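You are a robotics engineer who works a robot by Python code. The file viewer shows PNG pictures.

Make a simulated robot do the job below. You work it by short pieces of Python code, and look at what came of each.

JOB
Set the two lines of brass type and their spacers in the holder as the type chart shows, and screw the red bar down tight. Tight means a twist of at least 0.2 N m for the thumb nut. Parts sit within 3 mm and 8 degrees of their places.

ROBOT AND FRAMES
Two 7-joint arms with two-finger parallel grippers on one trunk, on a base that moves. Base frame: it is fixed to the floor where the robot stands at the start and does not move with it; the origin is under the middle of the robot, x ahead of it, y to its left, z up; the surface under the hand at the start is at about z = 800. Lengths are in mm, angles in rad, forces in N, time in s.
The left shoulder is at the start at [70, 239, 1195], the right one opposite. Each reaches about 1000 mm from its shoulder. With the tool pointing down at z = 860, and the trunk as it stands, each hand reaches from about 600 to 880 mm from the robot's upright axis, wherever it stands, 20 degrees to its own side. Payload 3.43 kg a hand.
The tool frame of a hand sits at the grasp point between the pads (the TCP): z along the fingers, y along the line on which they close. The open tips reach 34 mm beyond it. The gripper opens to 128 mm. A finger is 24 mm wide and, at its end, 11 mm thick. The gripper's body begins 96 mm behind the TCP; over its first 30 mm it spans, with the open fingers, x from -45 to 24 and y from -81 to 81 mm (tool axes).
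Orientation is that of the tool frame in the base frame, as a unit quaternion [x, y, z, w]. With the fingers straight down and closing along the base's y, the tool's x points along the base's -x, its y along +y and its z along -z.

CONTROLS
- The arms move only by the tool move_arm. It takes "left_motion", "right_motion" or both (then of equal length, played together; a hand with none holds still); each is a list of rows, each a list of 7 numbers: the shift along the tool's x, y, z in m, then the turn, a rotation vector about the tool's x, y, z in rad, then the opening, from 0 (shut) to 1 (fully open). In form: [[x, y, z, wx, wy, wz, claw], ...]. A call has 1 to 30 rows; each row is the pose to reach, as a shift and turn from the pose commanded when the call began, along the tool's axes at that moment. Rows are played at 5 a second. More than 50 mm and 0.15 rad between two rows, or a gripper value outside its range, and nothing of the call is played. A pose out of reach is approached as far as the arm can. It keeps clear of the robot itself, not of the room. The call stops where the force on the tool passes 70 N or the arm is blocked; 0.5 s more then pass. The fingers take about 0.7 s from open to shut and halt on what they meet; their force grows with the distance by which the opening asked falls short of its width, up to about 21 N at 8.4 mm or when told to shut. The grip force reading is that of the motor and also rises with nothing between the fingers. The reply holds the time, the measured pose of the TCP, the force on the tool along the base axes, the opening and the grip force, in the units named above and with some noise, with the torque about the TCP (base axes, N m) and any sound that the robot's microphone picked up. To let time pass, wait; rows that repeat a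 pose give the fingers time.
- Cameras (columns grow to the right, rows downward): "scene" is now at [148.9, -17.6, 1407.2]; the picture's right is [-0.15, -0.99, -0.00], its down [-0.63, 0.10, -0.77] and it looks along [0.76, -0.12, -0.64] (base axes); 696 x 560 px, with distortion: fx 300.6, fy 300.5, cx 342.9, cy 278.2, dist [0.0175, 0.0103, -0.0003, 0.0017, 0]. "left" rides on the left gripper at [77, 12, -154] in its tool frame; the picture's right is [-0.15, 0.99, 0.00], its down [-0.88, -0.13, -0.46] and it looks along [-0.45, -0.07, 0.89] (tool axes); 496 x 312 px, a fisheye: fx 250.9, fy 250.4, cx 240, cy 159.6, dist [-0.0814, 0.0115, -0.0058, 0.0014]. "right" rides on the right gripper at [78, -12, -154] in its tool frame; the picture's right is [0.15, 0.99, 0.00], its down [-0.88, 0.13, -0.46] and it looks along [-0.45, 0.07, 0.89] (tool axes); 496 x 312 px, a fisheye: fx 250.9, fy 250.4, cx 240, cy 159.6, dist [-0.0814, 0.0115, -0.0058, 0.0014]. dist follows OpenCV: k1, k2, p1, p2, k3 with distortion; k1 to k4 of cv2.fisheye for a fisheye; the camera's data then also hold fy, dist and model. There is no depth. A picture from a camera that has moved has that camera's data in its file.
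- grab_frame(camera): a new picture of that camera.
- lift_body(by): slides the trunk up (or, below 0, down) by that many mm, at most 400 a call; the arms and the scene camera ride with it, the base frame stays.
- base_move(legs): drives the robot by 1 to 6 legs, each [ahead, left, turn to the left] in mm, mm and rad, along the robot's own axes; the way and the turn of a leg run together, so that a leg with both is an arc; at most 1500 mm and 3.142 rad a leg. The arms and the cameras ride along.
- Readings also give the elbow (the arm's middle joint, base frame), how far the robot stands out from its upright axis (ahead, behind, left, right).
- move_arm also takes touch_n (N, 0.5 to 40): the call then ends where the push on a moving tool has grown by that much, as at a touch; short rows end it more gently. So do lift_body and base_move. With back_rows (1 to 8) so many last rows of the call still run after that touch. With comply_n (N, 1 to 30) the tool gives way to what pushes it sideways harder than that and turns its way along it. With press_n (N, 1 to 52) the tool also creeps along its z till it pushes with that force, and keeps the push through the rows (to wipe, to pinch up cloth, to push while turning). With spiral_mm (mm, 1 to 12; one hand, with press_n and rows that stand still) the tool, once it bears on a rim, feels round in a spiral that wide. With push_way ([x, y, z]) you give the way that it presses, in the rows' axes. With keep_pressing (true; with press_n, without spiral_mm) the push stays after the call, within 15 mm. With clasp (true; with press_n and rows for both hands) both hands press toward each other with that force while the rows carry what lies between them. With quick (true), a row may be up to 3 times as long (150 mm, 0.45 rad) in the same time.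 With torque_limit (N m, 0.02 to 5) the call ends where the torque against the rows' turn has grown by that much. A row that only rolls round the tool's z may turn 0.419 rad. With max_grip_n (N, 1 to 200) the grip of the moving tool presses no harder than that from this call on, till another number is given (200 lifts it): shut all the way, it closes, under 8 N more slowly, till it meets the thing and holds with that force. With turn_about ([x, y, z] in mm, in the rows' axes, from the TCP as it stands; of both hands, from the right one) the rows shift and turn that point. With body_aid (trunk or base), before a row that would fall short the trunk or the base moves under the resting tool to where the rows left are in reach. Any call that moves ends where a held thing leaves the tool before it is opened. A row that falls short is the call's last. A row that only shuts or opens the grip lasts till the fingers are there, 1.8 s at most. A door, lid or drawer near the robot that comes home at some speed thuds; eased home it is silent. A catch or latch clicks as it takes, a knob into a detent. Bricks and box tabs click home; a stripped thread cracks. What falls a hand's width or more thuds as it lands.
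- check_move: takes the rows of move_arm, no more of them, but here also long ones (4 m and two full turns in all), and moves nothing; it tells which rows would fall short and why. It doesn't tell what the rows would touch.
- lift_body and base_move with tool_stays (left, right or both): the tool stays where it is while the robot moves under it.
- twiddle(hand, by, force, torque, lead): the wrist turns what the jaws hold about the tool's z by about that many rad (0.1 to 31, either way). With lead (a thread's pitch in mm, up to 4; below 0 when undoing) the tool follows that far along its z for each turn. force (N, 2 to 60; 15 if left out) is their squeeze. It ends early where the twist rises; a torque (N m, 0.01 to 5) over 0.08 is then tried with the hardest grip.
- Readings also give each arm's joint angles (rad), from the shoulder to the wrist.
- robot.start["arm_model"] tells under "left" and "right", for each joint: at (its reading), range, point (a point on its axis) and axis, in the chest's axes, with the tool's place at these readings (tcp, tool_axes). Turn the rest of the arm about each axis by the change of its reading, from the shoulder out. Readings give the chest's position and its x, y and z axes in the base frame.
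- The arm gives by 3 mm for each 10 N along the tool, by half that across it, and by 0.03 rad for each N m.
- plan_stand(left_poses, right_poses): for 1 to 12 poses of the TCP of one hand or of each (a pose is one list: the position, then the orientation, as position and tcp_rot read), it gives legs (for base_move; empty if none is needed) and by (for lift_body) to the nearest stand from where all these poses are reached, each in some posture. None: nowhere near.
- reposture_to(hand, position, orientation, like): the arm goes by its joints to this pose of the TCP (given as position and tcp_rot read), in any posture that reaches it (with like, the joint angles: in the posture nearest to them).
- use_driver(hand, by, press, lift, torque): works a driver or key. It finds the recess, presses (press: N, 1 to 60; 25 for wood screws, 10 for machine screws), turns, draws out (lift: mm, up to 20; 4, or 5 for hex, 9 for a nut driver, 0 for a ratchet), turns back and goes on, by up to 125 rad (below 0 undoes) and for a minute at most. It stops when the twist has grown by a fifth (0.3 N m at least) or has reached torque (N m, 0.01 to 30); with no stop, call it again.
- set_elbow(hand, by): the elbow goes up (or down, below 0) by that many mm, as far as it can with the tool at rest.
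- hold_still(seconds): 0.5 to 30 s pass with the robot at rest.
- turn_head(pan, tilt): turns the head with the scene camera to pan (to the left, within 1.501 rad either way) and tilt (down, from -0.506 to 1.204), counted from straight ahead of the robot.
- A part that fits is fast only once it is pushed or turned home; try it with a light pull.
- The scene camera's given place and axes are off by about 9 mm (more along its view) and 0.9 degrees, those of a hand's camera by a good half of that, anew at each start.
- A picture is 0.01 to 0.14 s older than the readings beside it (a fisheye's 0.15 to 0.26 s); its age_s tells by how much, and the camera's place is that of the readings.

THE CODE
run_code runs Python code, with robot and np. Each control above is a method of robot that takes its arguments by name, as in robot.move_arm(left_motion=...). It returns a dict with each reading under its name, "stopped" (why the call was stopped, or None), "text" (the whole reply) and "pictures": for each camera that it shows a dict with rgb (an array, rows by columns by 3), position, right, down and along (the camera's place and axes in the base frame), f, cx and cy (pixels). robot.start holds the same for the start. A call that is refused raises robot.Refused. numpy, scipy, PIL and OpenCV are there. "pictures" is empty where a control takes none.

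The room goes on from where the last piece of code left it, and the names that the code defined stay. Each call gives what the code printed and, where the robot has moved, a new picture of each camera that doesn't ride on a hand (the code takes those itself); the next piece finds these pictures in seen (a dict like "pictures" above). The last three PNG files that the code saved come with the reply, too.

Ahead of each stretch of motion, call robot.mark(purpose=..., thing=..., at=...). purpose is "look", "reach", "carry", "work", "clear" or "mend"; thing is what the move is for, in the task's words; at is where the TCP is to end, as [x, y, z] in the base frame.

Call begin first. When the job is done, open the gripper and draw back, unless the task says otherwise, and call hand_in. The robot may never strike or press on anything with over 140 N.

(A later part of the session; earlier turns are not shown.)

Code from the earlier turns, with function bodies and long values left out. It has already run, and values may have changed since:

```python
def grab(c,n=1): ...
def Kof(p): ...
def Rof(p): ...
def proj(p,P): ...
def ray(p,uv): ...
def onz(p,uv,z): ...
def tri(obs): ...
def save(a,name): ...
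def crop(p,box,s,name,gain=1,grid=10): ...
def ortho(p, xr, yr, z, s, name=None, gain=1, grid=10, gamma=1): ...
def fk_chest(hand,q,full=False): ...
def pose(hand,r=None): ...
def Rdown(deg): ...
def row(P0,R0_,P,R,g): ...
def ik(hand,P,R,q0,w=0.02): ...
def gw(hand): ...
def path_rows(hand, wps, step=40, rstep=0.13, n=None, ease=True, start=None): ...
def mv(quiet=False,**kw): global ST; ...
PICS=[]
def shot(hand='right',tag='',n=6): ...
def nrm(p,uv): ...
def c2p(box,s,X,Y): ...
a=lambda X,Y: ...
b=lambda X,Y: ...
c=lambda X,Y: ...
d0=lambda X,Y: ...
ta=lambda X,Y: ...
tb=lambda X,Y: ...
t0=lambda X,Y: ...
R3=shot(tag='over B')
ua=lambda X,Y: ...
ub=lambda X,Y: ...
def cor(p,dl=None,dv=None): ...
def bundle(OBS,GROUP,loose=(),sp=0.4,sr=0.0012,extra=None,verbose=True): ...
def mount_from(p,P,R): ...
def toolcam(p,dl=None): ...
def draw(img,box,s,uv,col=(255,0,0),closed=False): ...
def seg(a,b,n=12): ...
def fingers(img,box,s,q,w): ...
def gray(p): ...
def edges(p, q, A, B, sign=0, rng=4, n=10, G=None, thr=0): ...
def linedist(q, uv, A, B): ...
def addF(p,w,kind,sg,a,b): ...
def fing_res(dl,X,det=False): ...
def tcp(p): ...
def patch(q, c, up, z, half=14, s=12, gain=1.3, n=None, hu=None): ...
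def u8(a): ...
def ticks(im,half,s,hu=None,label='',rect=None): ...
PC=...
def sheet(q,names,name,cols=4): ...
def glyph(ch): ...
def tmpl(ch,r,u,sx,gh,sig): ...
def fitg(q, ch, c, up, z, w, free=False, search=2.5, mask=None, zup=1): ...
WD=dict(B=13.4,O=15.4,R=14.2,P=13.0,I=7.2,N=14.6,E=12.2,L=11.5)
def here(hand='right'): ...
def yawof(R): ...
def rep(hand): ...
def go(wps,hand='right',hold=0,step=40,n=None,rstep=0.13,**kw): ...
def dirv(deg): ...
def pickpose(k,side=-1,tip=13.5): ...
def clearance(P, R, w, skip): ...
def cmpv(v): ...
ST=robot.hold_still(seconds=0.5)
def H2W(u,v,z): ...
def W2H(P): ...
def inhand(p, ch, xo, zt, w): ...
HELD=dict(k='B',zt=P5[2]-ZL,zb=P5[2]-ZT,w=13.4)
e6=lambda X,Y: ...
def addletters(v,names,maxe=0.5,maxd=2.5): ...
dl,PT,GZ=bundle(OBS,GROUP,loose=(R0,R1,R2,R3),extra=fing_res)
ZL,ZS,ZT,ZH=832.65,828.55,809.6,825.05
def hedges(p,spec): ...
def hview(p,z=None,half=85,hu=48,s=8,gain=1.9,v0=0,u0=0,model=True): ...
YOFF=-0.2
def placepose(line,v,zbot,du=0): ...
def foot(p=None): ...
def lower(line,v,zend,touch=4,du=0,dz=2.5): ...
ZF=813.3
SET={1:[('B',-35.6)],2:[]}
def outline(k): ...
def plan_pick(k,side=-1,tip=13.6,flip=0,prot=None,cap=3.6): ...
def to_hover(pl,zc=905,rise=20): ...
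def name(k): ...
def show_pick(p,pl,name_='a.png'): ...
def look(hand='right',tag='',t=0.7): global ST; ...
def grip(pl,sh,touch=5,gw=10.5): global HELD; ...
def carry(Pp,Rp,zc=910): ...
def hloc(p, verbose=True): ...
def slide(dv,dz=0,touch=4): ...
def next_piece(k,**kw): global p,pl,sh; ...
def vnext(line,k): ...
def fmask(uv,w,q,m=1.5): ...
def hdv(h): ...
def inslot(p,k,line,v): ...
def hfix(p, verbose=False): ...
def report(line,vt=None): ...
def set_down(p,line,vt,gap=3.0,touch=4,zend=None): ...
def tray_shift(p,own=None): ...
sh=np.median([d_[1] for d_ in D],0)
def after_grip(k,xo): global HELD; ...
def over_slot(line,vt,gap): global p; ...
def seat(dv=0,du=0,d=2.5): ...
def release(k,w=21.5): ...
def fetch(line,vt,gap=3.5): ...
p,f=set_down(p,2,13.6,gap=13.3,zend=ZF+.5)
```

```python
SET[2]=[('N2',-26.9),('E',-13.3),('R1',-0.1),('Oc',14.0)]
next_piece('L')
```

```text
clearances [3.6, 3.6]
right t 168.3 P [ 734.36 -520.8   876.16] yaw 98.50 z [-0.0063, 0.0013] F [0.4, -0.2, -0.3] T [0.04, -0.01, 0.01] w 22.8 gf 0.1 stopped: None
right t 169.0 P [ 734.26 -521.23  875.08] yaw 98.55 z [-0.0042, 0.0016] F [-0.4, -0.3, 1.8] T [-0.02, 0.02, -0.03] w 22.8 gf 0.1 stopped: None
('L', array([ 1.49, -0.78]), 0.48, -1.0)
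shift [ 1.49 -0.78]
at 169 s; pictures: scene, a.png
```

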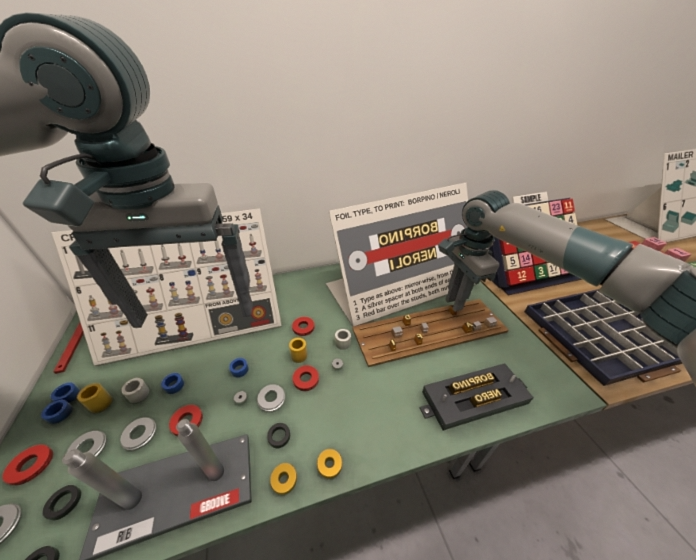

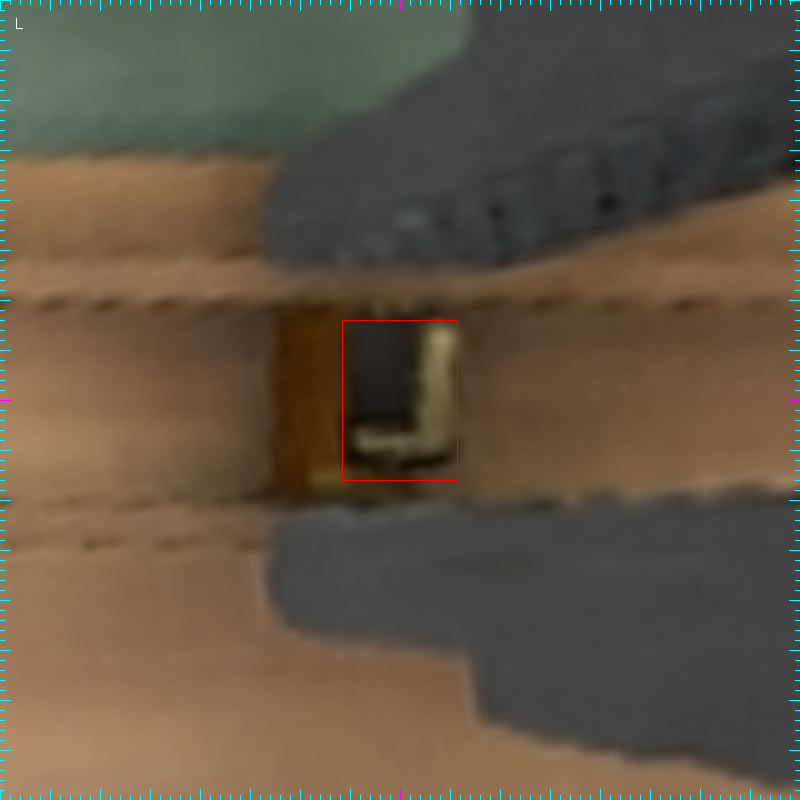

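```python
vt=vnext(2,'L');fetch(2,vt)
```

```text
right t 170.2 P [ 735.38 -516.6   856.24] yaw 98.11 z [-0.0061, 0.0017] F [-0.2, 0.7, -0.5] T [0.01, 0.0, 0.0] w 22.8 gf 0.1 stopped: None
right t 171.0 P [ 735.48 -515.44  856.8 ] yaw 98.13 z [0.0002, 0.0014] F [0.8, 0.5, 0.7] T [0.01, -0.01, -0.04] w 15.0 gf 10.9 stopped: None
right t 173.7 P [ 479.89 -439.    876.2 ] yaw 98.10 z [-0.0008, -0.0015] F [-0.1, 0.1, -0.5] T [-0.01, -0.02, -0.04] w 15.0 gf 10.5 stopped: None
fix [ 0.42 -0.06 -0.3   0.05] {'N': (-0.0, 13), 'F': (-0.01, 19), 's2L': (0.62, 9), 's1L': (0.02, 9)}
in hand [-9.59 -0.86 24.16] -2.3 0.5 planned x -7.45 zt 24.2
foot (true) [-18.73  27.67 828.94] w 15.0
at 174 s; pictures: scene, a.png
```

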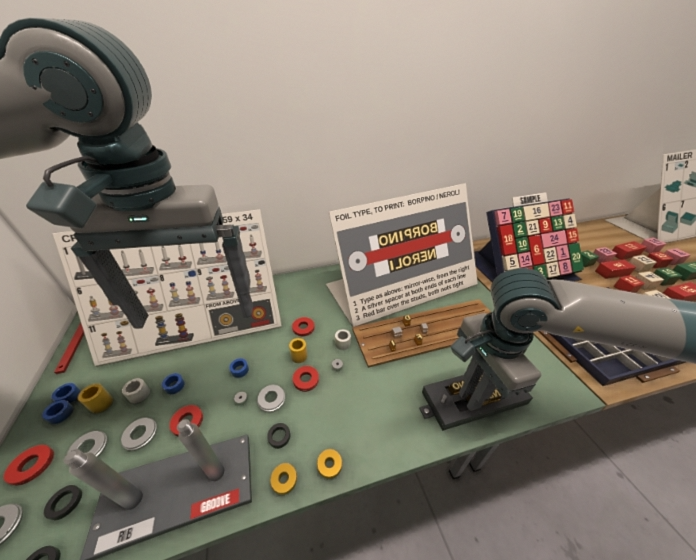

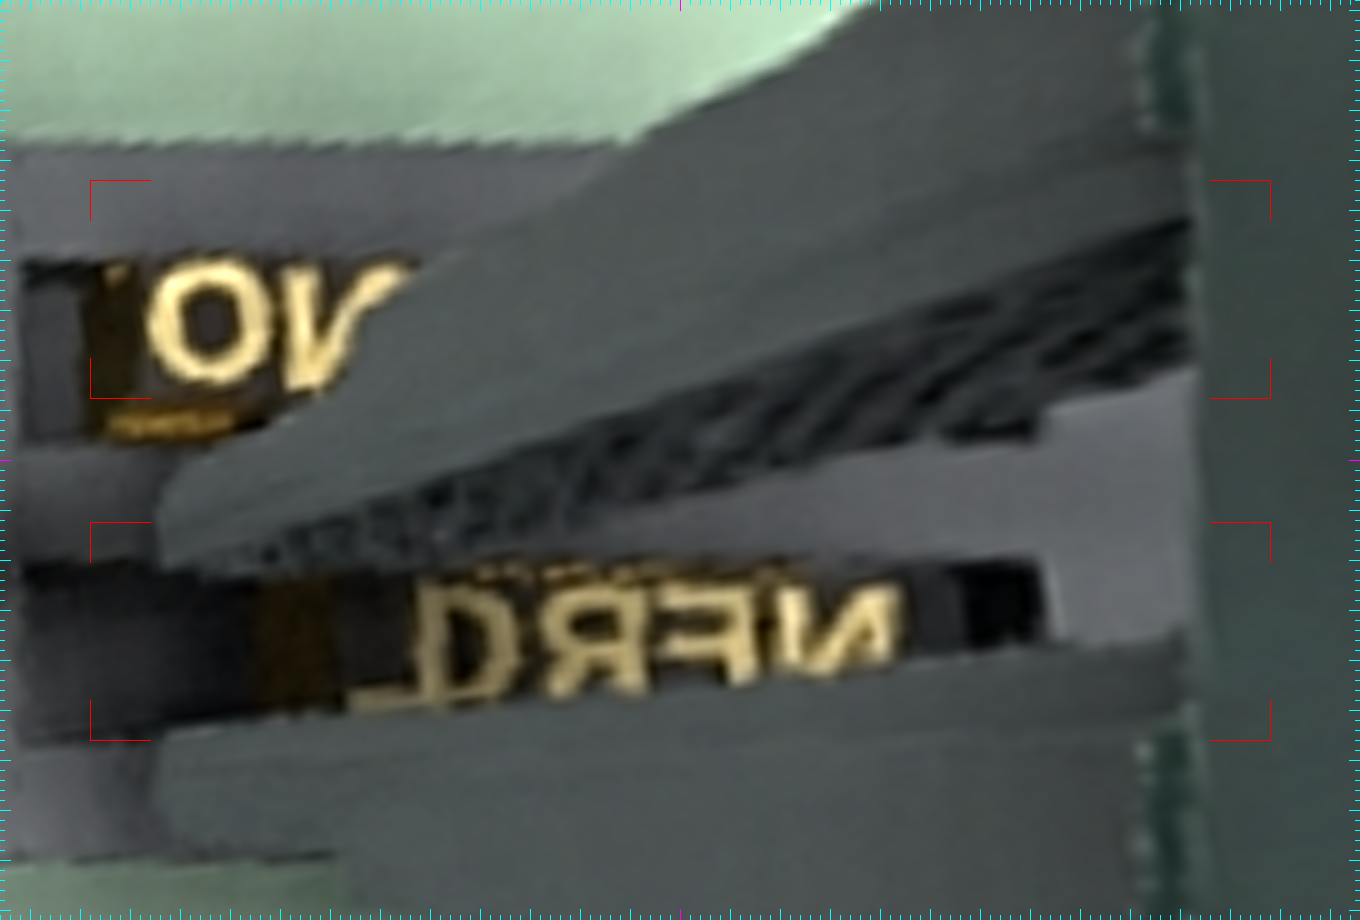

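```python
SU=17.2
p,f=set_down(p,2,vt-.6,gap=3.2,zend=ZF+.5)
```

```text
right t 176.3 P [ 481.32 -438.91  861.81] yaw 98.16 z [-0.0011, -0.0005] F [0.0, -0.4, 0.1] T [0.02, -0.01, -0.03] w 15.0 gf 10.5 stopped: None
in hand [-9.43 -0.89 24.15] -2.4 0.47
foot (true) [-17.04  26.7  813.83] aim 26.849999999999998 F [1.0, 0.6, -0.1]
   N2 [-17.67 -26.81   0.38] 0.27 was -26.9
   E [-17.46 -13.58   3.46] 0.43 was -13.3
   R1 [-17.38   0.18  -1.36] 0.35 was -0.1
   Oc [-17.76  13.84   1.76] 0.31 was 14.0
at 177 s; pictures: scene, a.png
```

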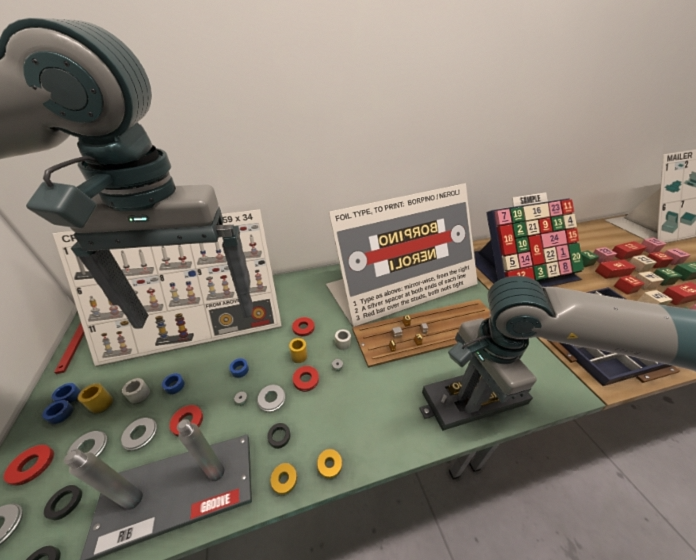

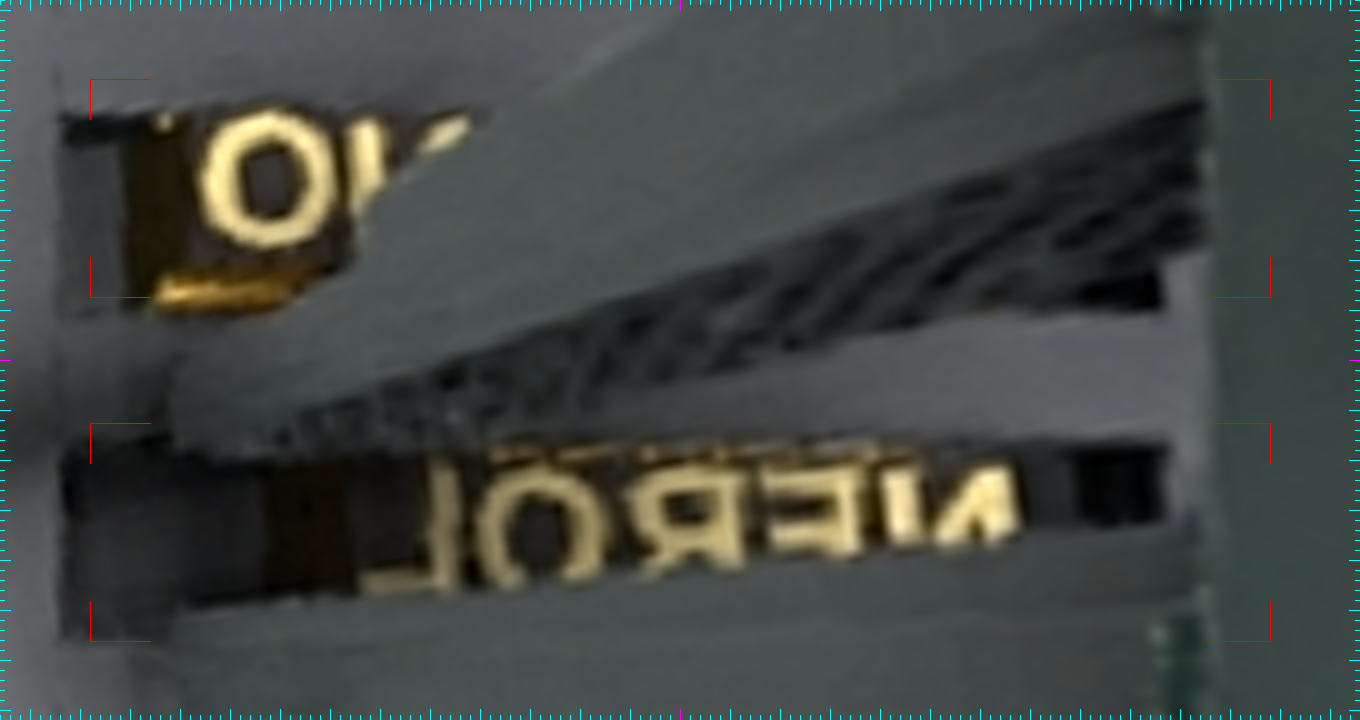

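```python
SET[2]=[('N2',-26.9),('E',-13.5),('R1',0),('Oc',13.9),('L',26.9)]
next_piece('I2',prot=0.5)
```

```text
clearances [3.6, 3.6]
right t 179.7 P [ 643.88 -328.    875.48] yaw 98.11 z [-0.0035, -0.0048] F [-0.4, 0.2, 1.0] T [0.0, -0.01, 0.0] w 22.8 gf 0.0 stopped: None
right t 180.4 P [ 642.57 -327.54  874.99] yaw 98.11 z [0.0004, -0.0038] F [0.5, 0.1, -0.4] T [0.02, 0.02, 0.03] w 22.8 gf 0.1 stopped: None
('I2', array([0.22, 0.59]), 0.35, -2.3)
shift [0.22 0.59]
at 180 s; pictures: scene, a.png
```

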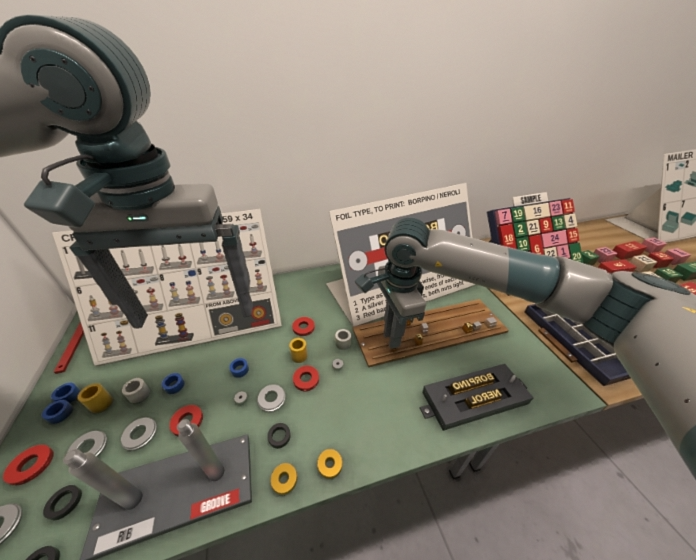

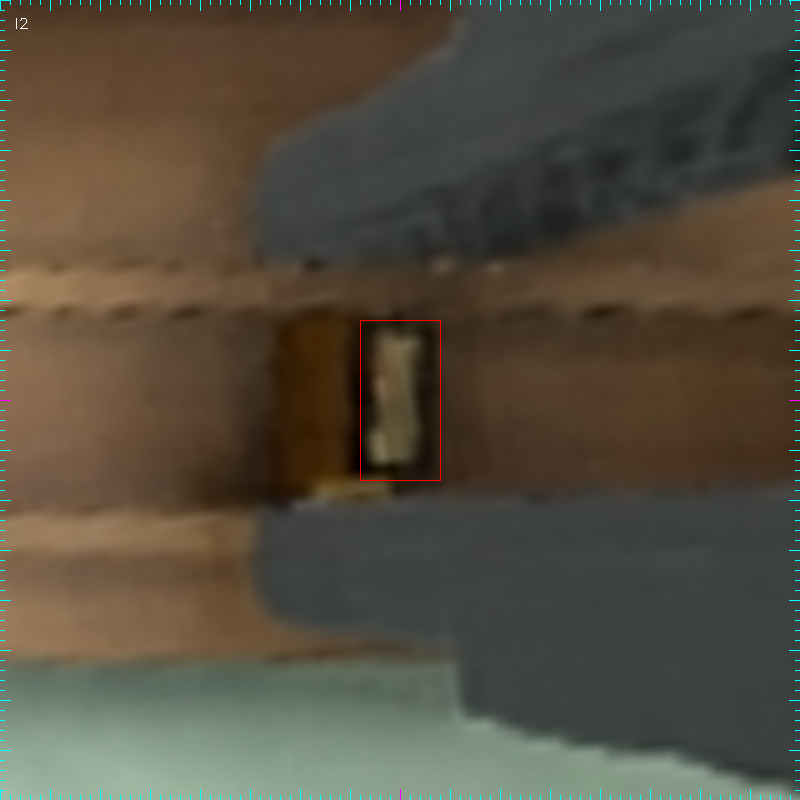

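```python
WD['I']=8.8;sh=sh+np.array([.2,-1.0])
vt=vnext(2,'I');fetch(2,vt,gap=4)
```

```text
right t 182.3 P [ 643.22 -325.63  858.24] yaw 98.14 z [0.0004, -0.0031] F [0.0, -0.1, -0.3] T [0.01, 0.01, -0.01] w 22.8 gf 0.0 stopped: None
right t 183.0 P [ 643.18 -325.78  858.08] yaw 98.14 z [-0.0011, -0.0028] F [-0.1, -0.5, 0.4] T [-0.02, -0.01, -0.04] w 15.4 gf 11.0 stopped: None
right t 185.3 P [ 479.29 -426.3   876.69] yaw 98.06 z [-0.003, -0.0034] F [1.7, -0.2, -0.4] T [0.02, 0.02, 0.02] w 15.4 gf 10.4 stopped: None
fix [ 0.63  0.78 -1.06  0.06] {'N': (0.08, 10), 'F': (-0.05, 15), 's2L': (0.13, 6), 's1L': (-0.03, 9)}
in hand [-7.67 -1.44 25.44] -1.3 0.49 planned x -8.5 zt 25.4
foot (true) [-17.64  43.24 827.46] w 15.4
at 186 s; pictures: scene, a.png
```

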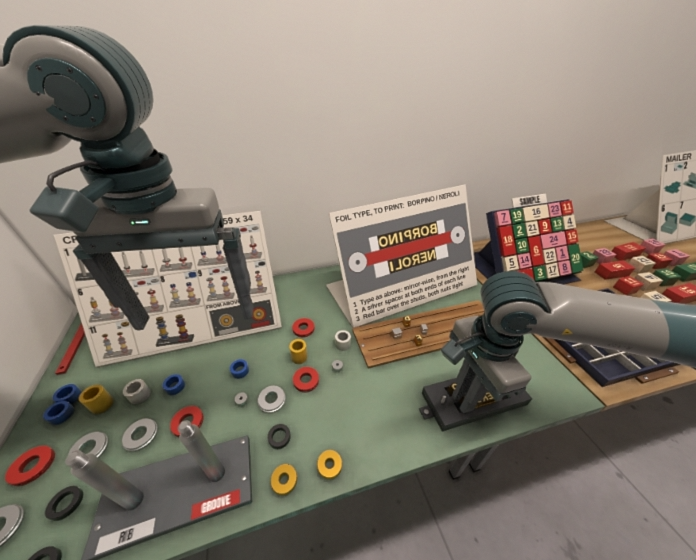

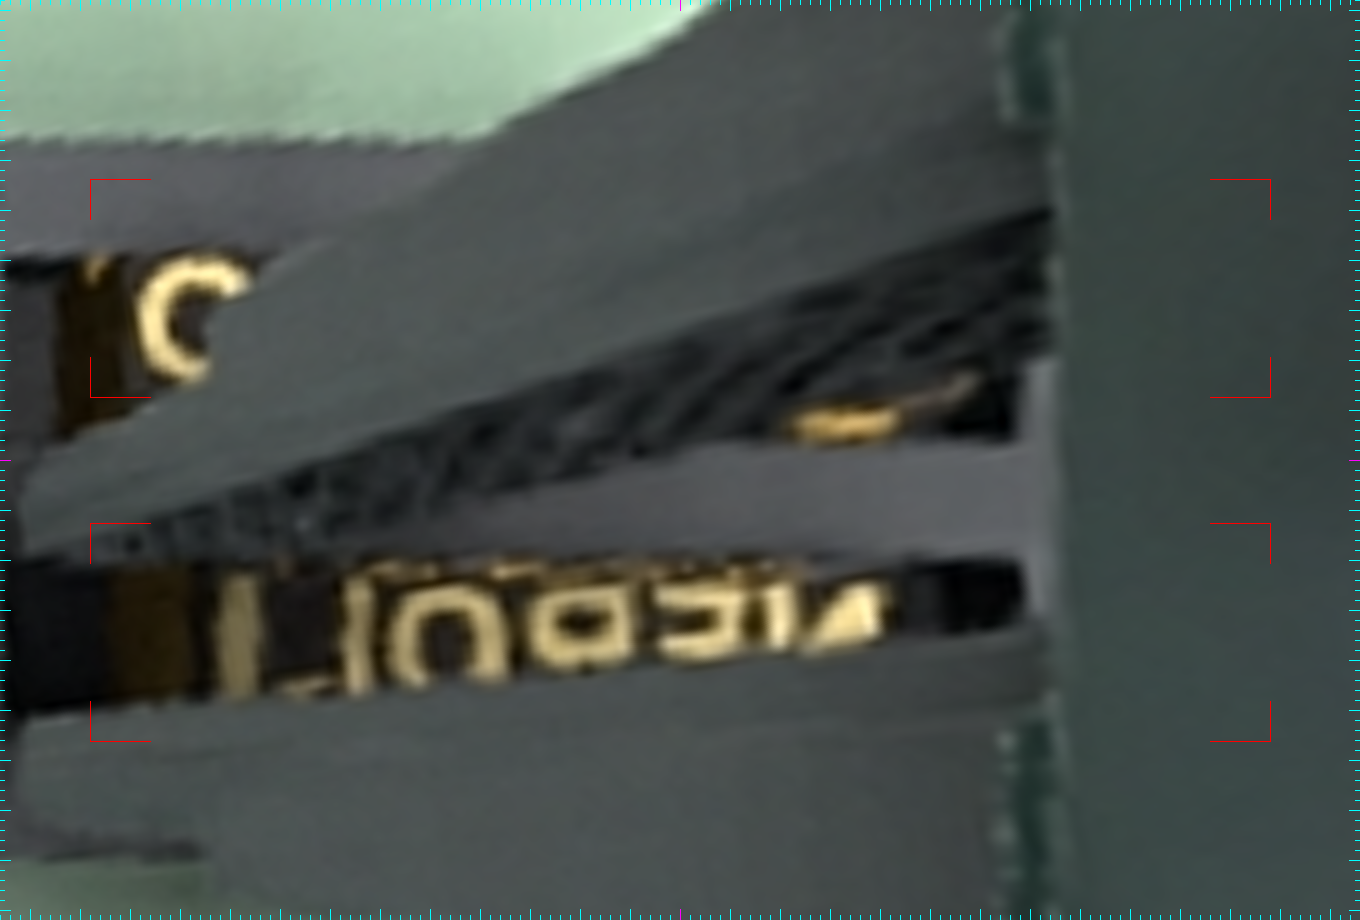

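```python
p,f=set_down(p,2,35.9,gap=5.0,zend=ZF+.5)
```

```text
right t 187.8 P [ 481.1  -432.95  861.42] yaw 98.10 z [-0.0032, -0.0012] F [-0.6, 0.0, -0.8] T [-0.01, 0.01, 0.02] w 15.4 gf 10.3 stopped: None
in hand [-7.72 -1.26 25.44] -0.8 0.47
foot (true) [-17.05  35.14 814.11] aim 35.9 F [-0.4, 0.8, -0.6]
   E [-17.65 -15.51   3.61] 0.3 was -13.5
   R1 [-17.42  -1.66  -4.56] 0.38 was 0
   Oc [-17.83  11.72   3.38] 0.31 was 13.9
   L [-17.19  24.44  -0.95] 0.29 was 26.9
at 188 s; pictures: scene, a.png
```

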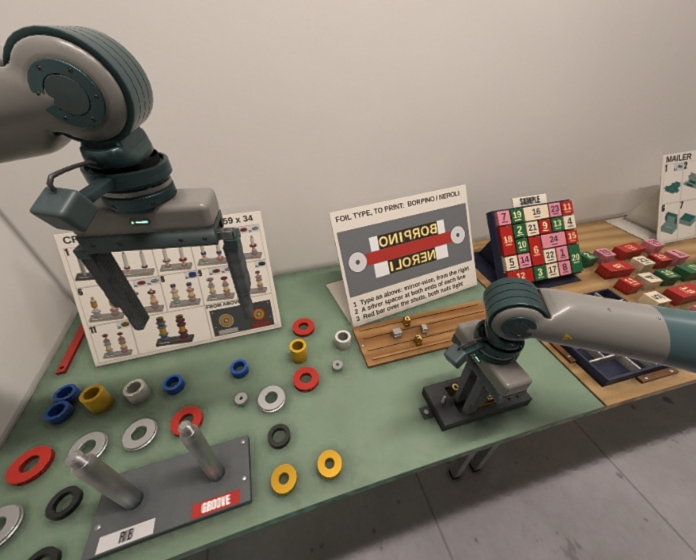

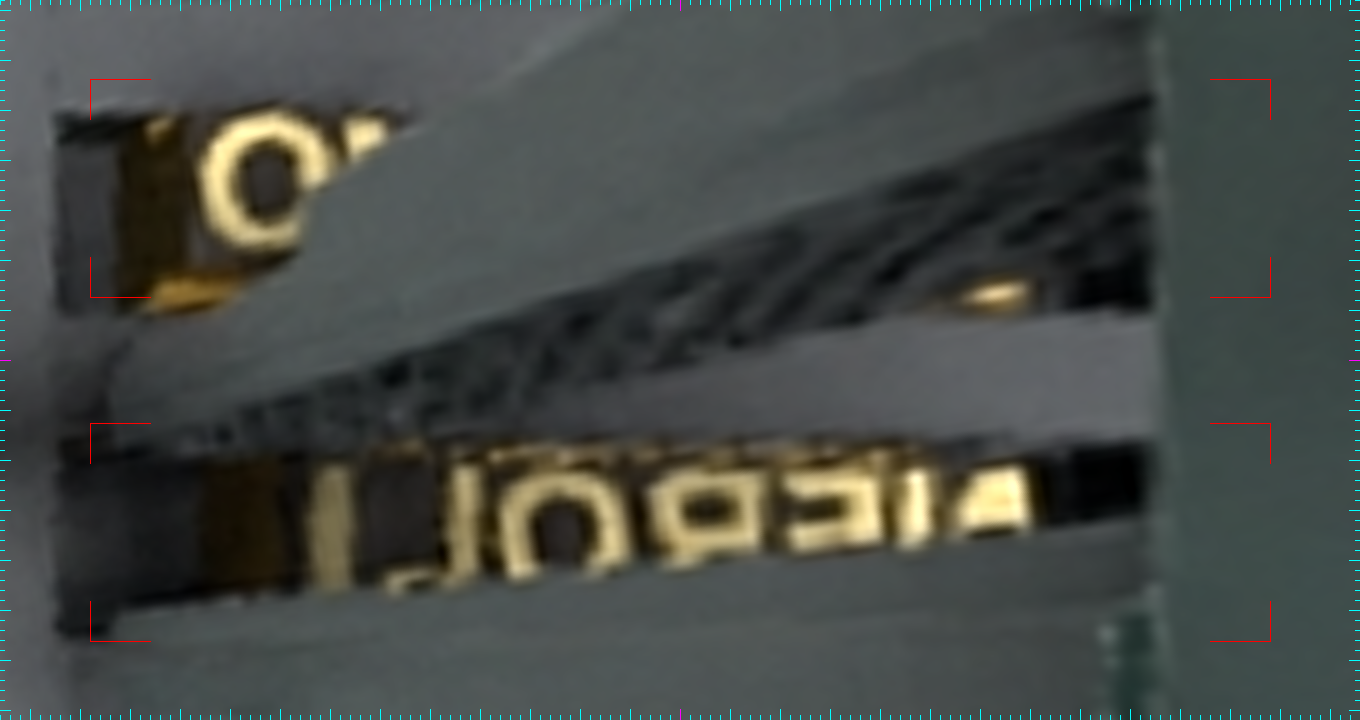

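```python
SET[2]=[('N2',-28.8),('E',-15.4),('R1',-2),('Oc',11.8),('L',24.6),('I2',35.1)]
def fits(q,k,c,up,w,z=None,sides='lrtb',rng=2.2):
    # edges of a spacer's top face: offsets of its sides from c
    z=ZS if z is None else z;U=dirv(up);Rr=dirv(up-90);C=np.array([c[0],c[1],z]);o={}
    G=q['rgb'][...,2]
    for nm,(A,B,ax,sg) in dict(l=(C-w/2*Rr-5*U,C-w/2*Rr+5*U,Rr,1),r=(C+w/2*Rr-5*U,C+w/2*Rr+5*U,Rr,-1),t=(C+8*U-(w/2-2)*Rr,C+8*U+(w/2-2)*Rr,U,1),b=(C-8*U-(w/2-2)*Rr,C-8*U+(w/2-2)*Rr,U,-1)).items():
        if nm not in sides: continue
        e=edges(q,q,A,B,sign=sg,rng=rng,n=9,G=G,thr=3)
        if len(e)>2:
            X=onz(q,e,z)-C;d=X@ax;t=X@(U if nm in 'lr' else Rr);o[nm]=(round(float(np.median(d)),2),round(float(np.degrees(np.polyfit(t,d,1)[0])*(-1 if nm in 'lr' else 1)),1))
    return o
for v in [R3]+PICS:
    if v['tag'] in ('over B','hover B settled','B gripped','hover R2','hover R1','hover Ob','hover Oa'):
        for k in ('Sw1','Sw2','Sn1','Sn2'):
            c=PC[k][:2] if k!='Sw1' else PT['Sw1'][:2];up=PC[k][2] if k!='Sw1' else 12
            if k=='Sw1' and v['tag'] in('hover R1','hover Oa'): continue
            uv=proj(cor(v),[[*c,ZS]])
            if 20<uv[0,0]<470 and fmask(uv,v['st']['right_grip_width'],toolcam(v),9)[0]:
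                o=fits(cor(v),k,c,up,PC[k][3])
                if len(o)==4: print(v['tag'],k,'w %.2f h %.2f'%(o['r'][0]-o['l'][0],o['t'][0]-o['b'][0]),o)
release('I2')
pl=plan_pick('Sw2',side=1,prot=1.2);print(pl['cl']);to_hover(pl)
p=look(tag='hover Sw2');rep('right');print(fits(cor(p),'Sw2',PC['Sw2'][:2],PC['Sw2'][2],20.4));show_pick(p,pl)
```

```text
over B Sw1 w 20.38 h 15.87 {'l': (-9.94, -0.8), 'r': (10.44, 0.0), 't': (8.57, -0.6), 'b': (-7.3, -0.9)}
over B Sw2 w 20.48 h 15.88 {'l': (-9.12, 0.7), 'r': (11.36, 1.6), 't': (7.88, -0.7), 'b': (-8.0, -0.8)}
over B Sn2 w 12.13 h 16.16 {'l': (-6.25, 1.6), 'r': (5.88, -0.6), 't': (7.17, 4.9), 'b': (-8.99, 0.3)}
over B Sw1 w 20.38 h 15.87 {'l': (-9.94, -0.8), 'r': (10.44, 0.0), 't': (8.57, -0.6), 'b': (-7.3, -0.9)}
over B Sw2 w 20.48 h 15.88 {'l': (-9.12, 0.7), 'r': (11.36, 1.6), 't': (7.88, -0.7), 'b': (-8.0, -0.8)}
over B Sn2 w 12.13 h 16.16 {'l': (-6.25, 1.6), 'r': (5.88, -0.6), 't': (7.17, 4.9), 'b': (-8.99, 0.3)}
hover B settled Sw1 w 20.51 h 15.81 {'l': (-10.2, -0.4), 'r': (10.31, -0.6), 't': (7.7, -0.2), 'b': (-8.11, -0.8)}
hover B settled Sw2 w 20.65 h 15.88 {'l': (-10.32, 2.0), 'r': (10.33, 0.0), 't': (8.0, 1.9), 'b': (-7.88, 0.2)}
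hover B settled Sn2 w 11.78 h 15.69 {'l': (-6.0, 0.4), 'r': (5.78, 0.5), 't': (7.69, 3.3), 'b': (-8.0, 0.0)}
B gripped Sw1 w 20.48 h 15.75 {'l': (-10.95, -1.4), 'r': (9.53, 0.1), 't': (7.34, -1.1), 'b': (-8.41, -1.5)}
B gripped Sw2 w 20.65 h 15.73 {'l': (-10.32, 1.0), 'r': (10.33, 0.8), 't': (7.04, 0.7), 'b': (-8.69, 0.9)}
B gripped Sn2 w 11.85 h 15.70 {'l': (-6.78, 1.8), 'r': (5.07, 2.3), 't': (7.9, 3.2), 'b': (-7.8, 0.4)}
hover Ob Sn1 w 11.83 h 16.48 {'l': (-6.33, -0.0), 'r': (5.5, -0.1), 't': (8.72, 0.6), 'b': (-7.76, 1.9)}
hover R2 Sw1 w 19.92 h 15.75 {'l': (-9.52, -2.3), 'r': (10.4, 5.0), 't': (7.75, -1.6), 'b': (-8.0, -1.0)}
hover R2 Sn1 w 11.96 h 15.89 {'l': (-5.24, 2.0), 'r': (6.72, 1.2), 't': (7.89, -0.9), 'b': (-8.0, -3.9)}
hover R1 Sw2 w 20.46 h 15.87 {'l': (-10.72, 0.2), 'r': (9.74, -0.0), 't': (9.35, 0.5), 'b': (-6.52, -6.8)}
hover R1 Sn1 w 12.22 h 15.93 {'l': (-7.71, 0.3), 'r': (4.51, 1.7), 't': (9.27, 0.8), 'b': (-6.66, 0.0)}
hover R1 Sn2 w 12.02 h 15.67 {'l': (-4.74, 2.0), 'r': (7.28, 1.9), 't': (8.0, 1.9), 'b': (-7.67, -0.3)}
[3.6, 3.6]
right t 192.1 P [ 680.87 -604.04  874.63] yaw 97.07 z [-0.0057, 0.0034] F [0.5, -1.1, -0.7] T [0.01, 0.0, 0.0] w 22.5 gf 0.1 stopped: None
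right t 192.8 P [ 680.79 -604.12  874.72] yaw 97.05 z [-0.0054, 0.0036] F [0.5, -0.5, -0.1] T [0.0, -0.01, 0.03] w 22.5 gf 0.0 stopped: None
{'l': (-11.09, 1.4), 'r': (9.07, -0.3), 't': (8.35, -0.0), 'b': (-9.28, 6.6)}
at 193 s; pictures: scene, a.png
```

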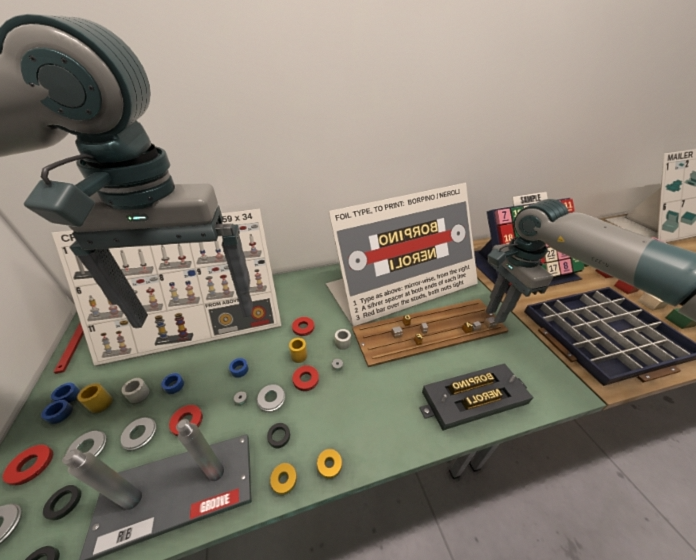

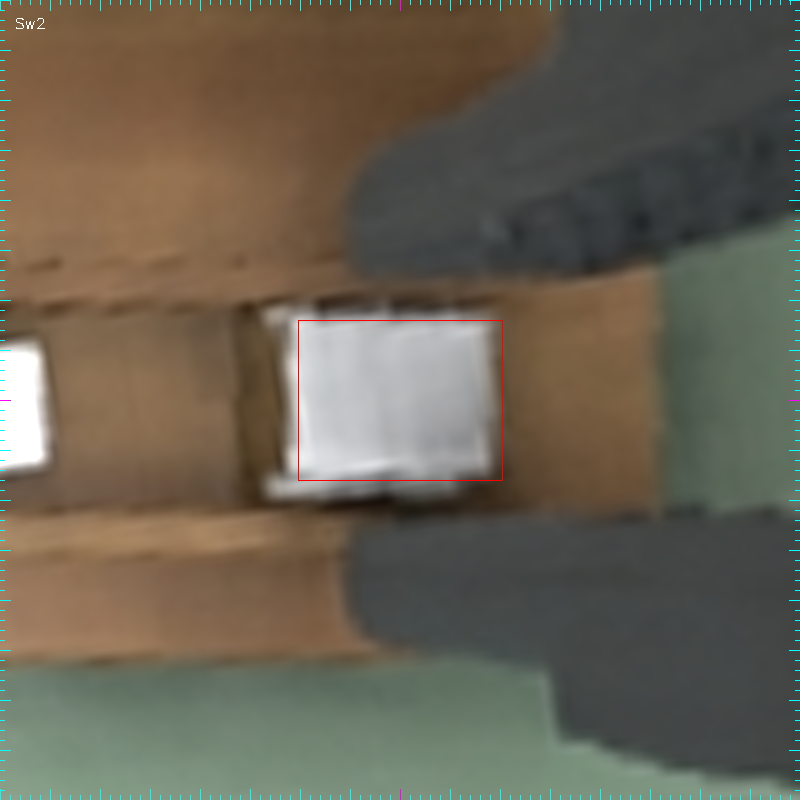

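```python
PC['Sw2'][2]=8.2;PC['Sn1'][3]=PC['Sn2'][3]=11.9
pl=plan_pick('Sw2',side=1,prot=1.4);sh=np.array([.22,1.04])
def inhand_s(p):
    P,R=tcp(p);c=P+R@[HELD['x'],YOFF,HELD['zt']]
    o=fits(cor(p),HELD['k'],c[:2],yawof(R)-90,HELD['w'],z=c[2],sides='lr',rng=3.2);print('spacer edges',o)
    return HELD['x']-np.mean([o['l'][0]+HELD['w']/2,o['r'][0]-HELD['w']/2])
fetch(2,-47.5,gap=-3.8)
x=inhand_s(p);print('x in hand',x,'planned',HELD['x'],'zt',HELD['zt'])
for k,v in SET[2]+SET[1]: print(k,inslot(p,k,1 if (k,v) in SET[1] else 2,v))
```

```text
right t 194.1 P [ 683.18 -606.1   857.18] yaw 98.08 z [0.0007, 0.0031] F [-0.8, 0.1, -0.4] T [0.0, 0.0, 0.02] w 22.5 gf 0.0 stopped: None
right t 194.8 P [ 683.   -606.26  857.87] yaw 98.54 z [-0.0012, 0.0054] F [-1.4, -0.5, 0.9] T [-0.01, 0.0, 0.0] w 15.1 gf 10.5 stopped: None
right t 197.1 P [ 496.04 -527.36  876.4 ] yaw 98.13 z [0.002, 0.0019] F [0.2, 0.3, -0.9] T [0.01, 0.01, 0.01] w 15.1 gf 10.6 stopped: None
fix [-1.14 -0.1  -1.04  0.15] {'N': (-0.08, 22), 'F': (-0.0, 32), 's1L': (0.1, 9)}
foot (true) [-16.78 -49.36 827.56] w 15.1
spacer edges {'l': (-9.87, -0.0), 'r': (10.38, 1.5)}
x in hand 2.9450000000000003 planned 3.200000000000001 zt 29.322546604083982
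N2 (array([-17.68, -28.34,   0.14]), 0.49)
E (array([-17.61, -15.38,   0.03]), 0.37)
R1 (array([-17.57,  -2.25,   3.01]), 0.39)
Oc (array([-17.42,  11.53,  -2.78]), 0.36)
L (array([-16.95,  24.53,  -1.52]), 0.37)
I2 (array([-16.91,  35.05,  -0.03]), 0.22)
B (array([ 17.78, -37.62,  -1.56]), 0.37)
Ob (array([ 17.81, -23.28,   4.19]), 0.31)
R2 (array([17.76, -8.41,  2.87]), 0.35)
P (array([17.76,  4.24,  0.51]), 0.29)
I1 (array([17.42, 14.86, -0.01]), 0.17)
N1 (array([17.66, 26.49,  0.07]), 0.4)
Oa (array([17.92, 41.16,  3.48]), 0.32)
at 198 s; pictures: scene, a.png
```

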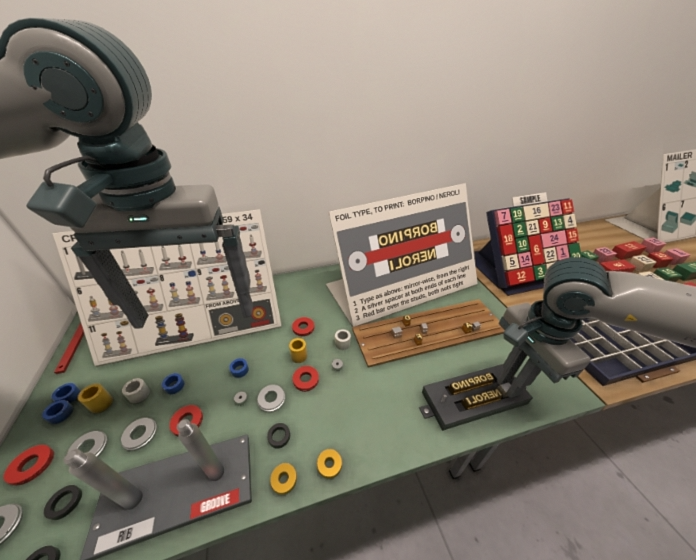

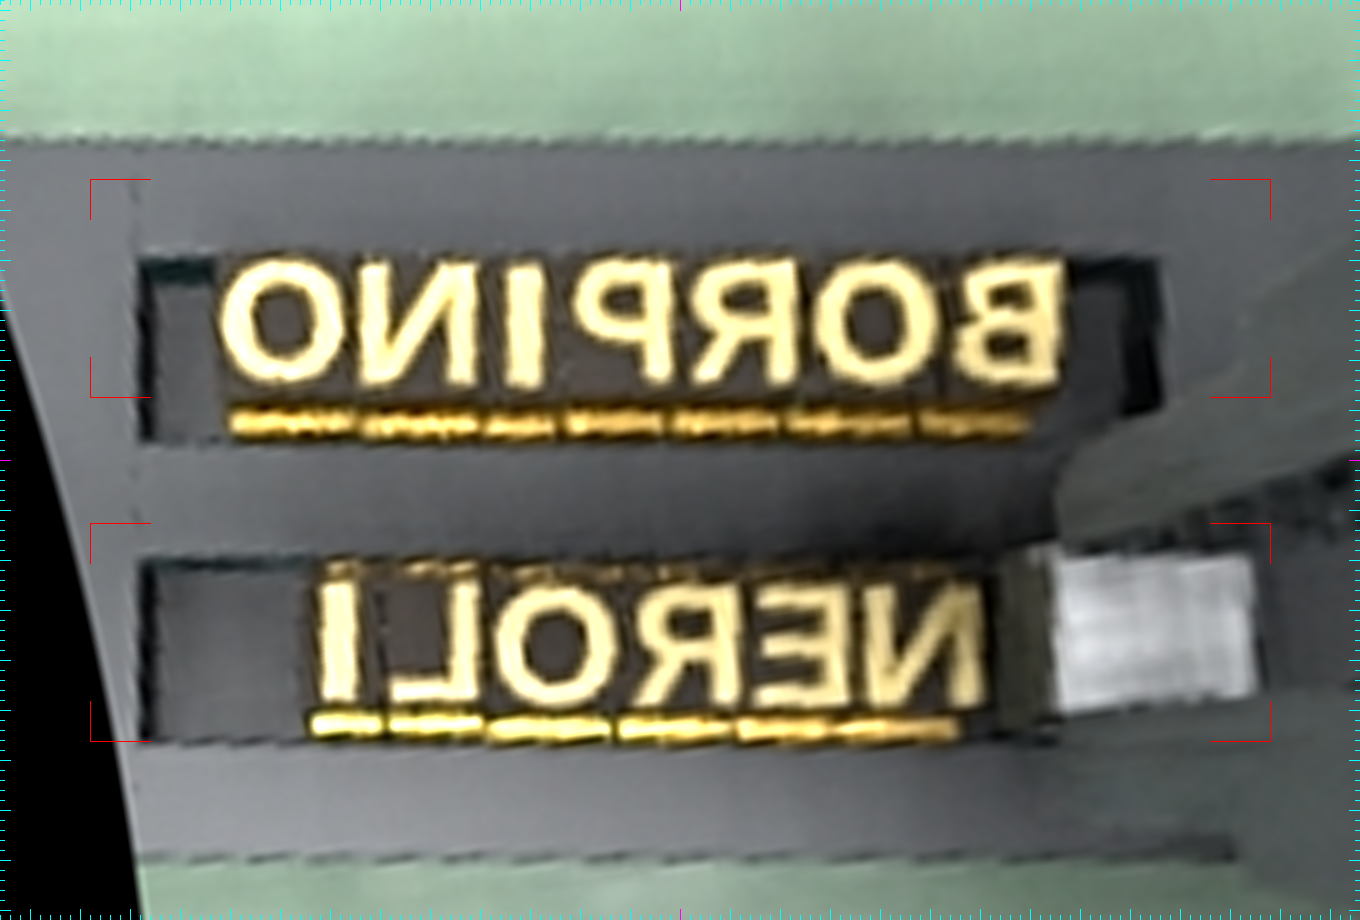

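```python
HELD['x']=x;SET[2][0]=('N2',-28.4)
p,f=set_down(p,2,-48.8,gap=1.7,zend=ZF+.5)
```

```text
right t 199.7 P [ 494.28 -527.22  862.  ] yaw 98.27 z [0.0017, 0.0005] F [1.0, 1.2, -0.4] T [0.07, 0.02, 0.01] w 15.1 gf 11.0 stopped: None
foot (true) [-16.95 -48.58 814.03] aim -48.8 F [0.8, 1.3, -0.5]
   N2 [-17.59 -28.43   0.61] 0.42 was -28.4
   E [-17.59 -15.39  -0.22] 0.41 was -15.4
   R1 [-17.55  -2.26   2.6 ] 0.39 was -2
at 200 s; pictures: scene, a.png
```

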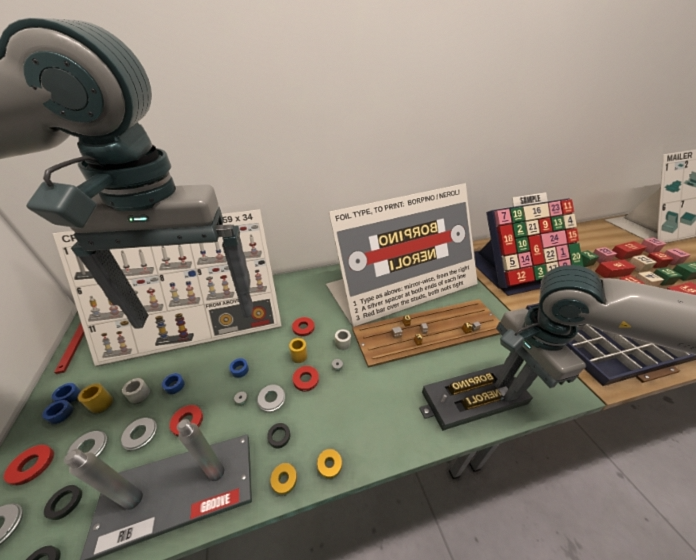

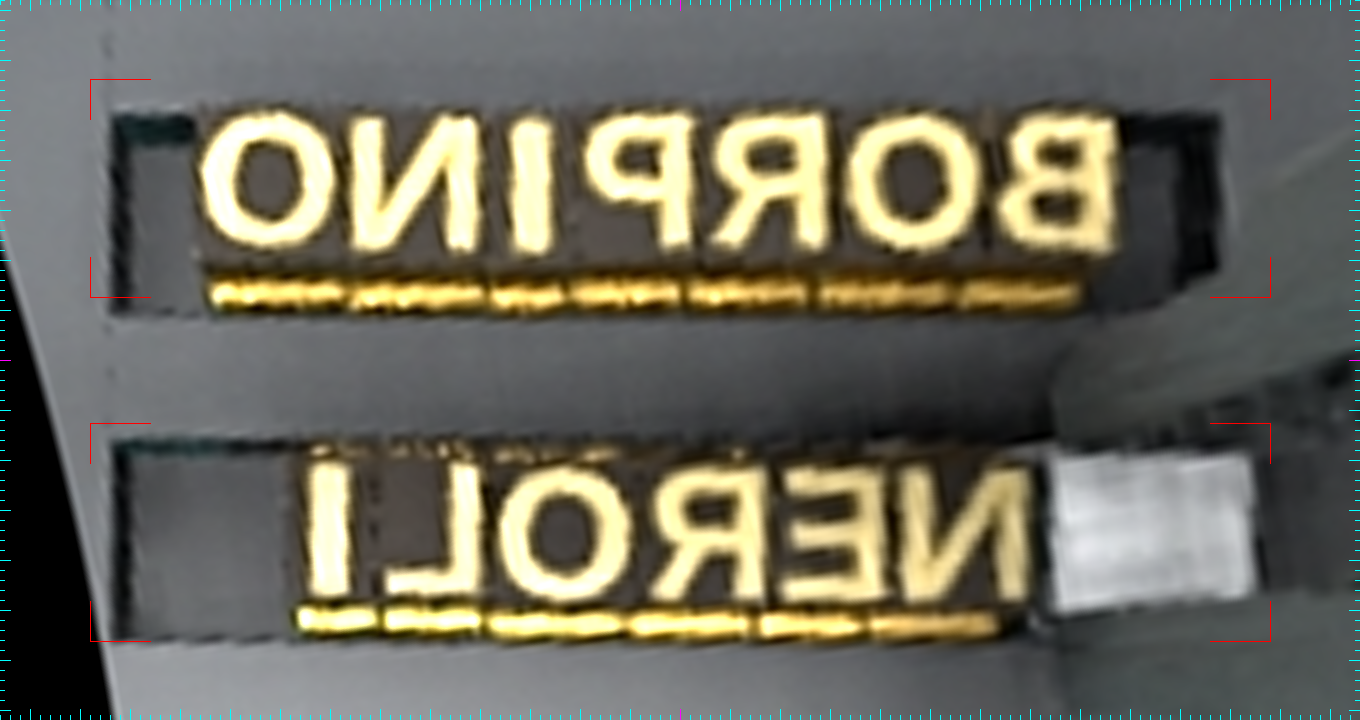

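```python
SET[1]=[('B',-37.7),('Ob',-23.4),('R2',-8.4),('P',4.2),('I1',14.8),('N1',26.4),('Oa',41.1)]
release('Sw2')
PC['Sn1'][2]=0.7
pl=plan_pick('Sn1',side=1,prot=1.4);print(pl['cl']);to_hover(pl)
p=look(tag='hover Sn1');rep('right');o=fits(cor(p),'Sn1',PC['Sn1'][:2],PC['Sn1'][2],11.9);print(o,tray_shift(p));show_pick(p,pl)
```

```text
[3.6, 3.6]
right t 203.3 P [ 687.79 -434.34  875.87] yaw 90.76 z [0.0011, -0.002] F [0.3, 0.1, -0.5] T [0.02, -0.01, 0.01] w 22.3 gf 0.0 stopped: None
right t 204.0 P [ 688.92 -434.69  876.3 ] yaw 90.77 z [0.0018, -0.001] F [-0.2, 0.0, -1.2] T [-0.02, -0.02, 0.01] w 22.3 gf 0.0 stopped: None
{'l': (-5.5, -1.2), 'r': (6.32, -1.3), 't': (8.86, 1.3), 'b': (-7.66, 9.6)} [('F', array([0.56, 0.1 ]), 0.47, 2.8)]
at 204 s; pictures: scene, a.png
```

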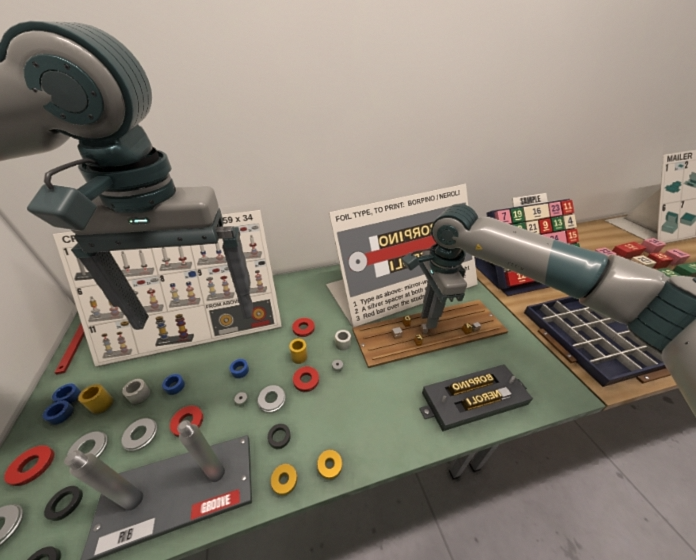

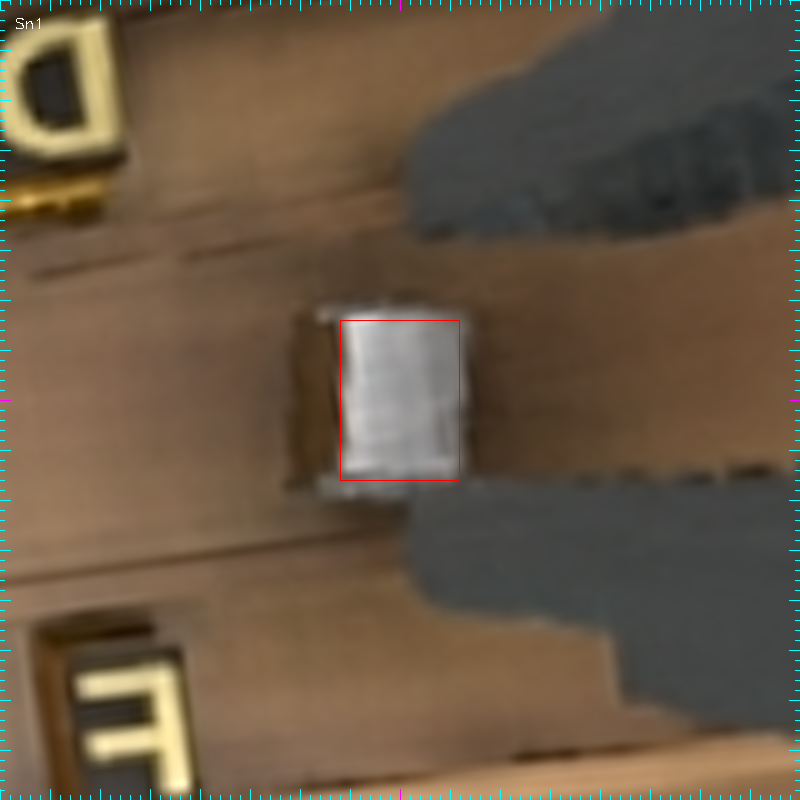

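```python
def over_slot(line,vt,gap,zb=None):
    global p
    carry(*placepose(line,vt+gap,ZH+4 if zb is None else zb))
    p=hfix(look(tag=HELD['k']+' over slot'),True)
    x=inhand_s(p);print('x in hand',x,'planned',HELD['x'],'zt',HELD['zt'])
    if abs(x-HELD['x'])<3.2: HELD['x']=x
    print('foot (true)',foot(p),'w',ST['right_grip_width'])
    save(hview(p,z=foot(p)[2]+19,s=10,half=68,hu=46),'a.png')
if grip(pl,np.array([1.1,-.4])): over_slot(1,-51.6,0,zb=ZH+14.5)
```

```text
right t 205.3 P [ 685.29 -435.    857.74] yaw 90.77 z [0.0009, -0.0004] F [0.2, -0.3, -0.9] T [-0.03, 0.0, 0.02] w 22.3 gf 0.0 stopped: None
right t 206.4 P [ 685.38 -435.16  857.77] yaw 90.78 z [0.0001, 0.0005] F [-1.0, 0.7, 2.5] T [0.01, 0.0, -0.02] w 15.3 gf 10.8 stopped: None
right t 208.6 P [ 527.39 -530.16  886.44] yaw 98.10 z [0.0039, 0.0046] F [0.3, -0.6, -0.1] T [0.02, 0.03, -0.05] w 15.3 gf 10.9 stopped: None
fix [ 0.88 -1.23 -0.94  0.  ] {'N': (0.01, 29), 'F': (0.02, 24), 's2R': (-0.06, 8), 's1R': (-1.48, 4), 'R': (0.33, 8)}
spacer edges {'l': (-6.36, 2.3), 'r': (5.18, -0.2)}
x in hand 8.040000000000001 planned 7.45 zt 29.216373610439632
foot (true) [ 16.09 -52.69 837.48] w 15.3
at 209 s; pictures: scene, a.png
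```

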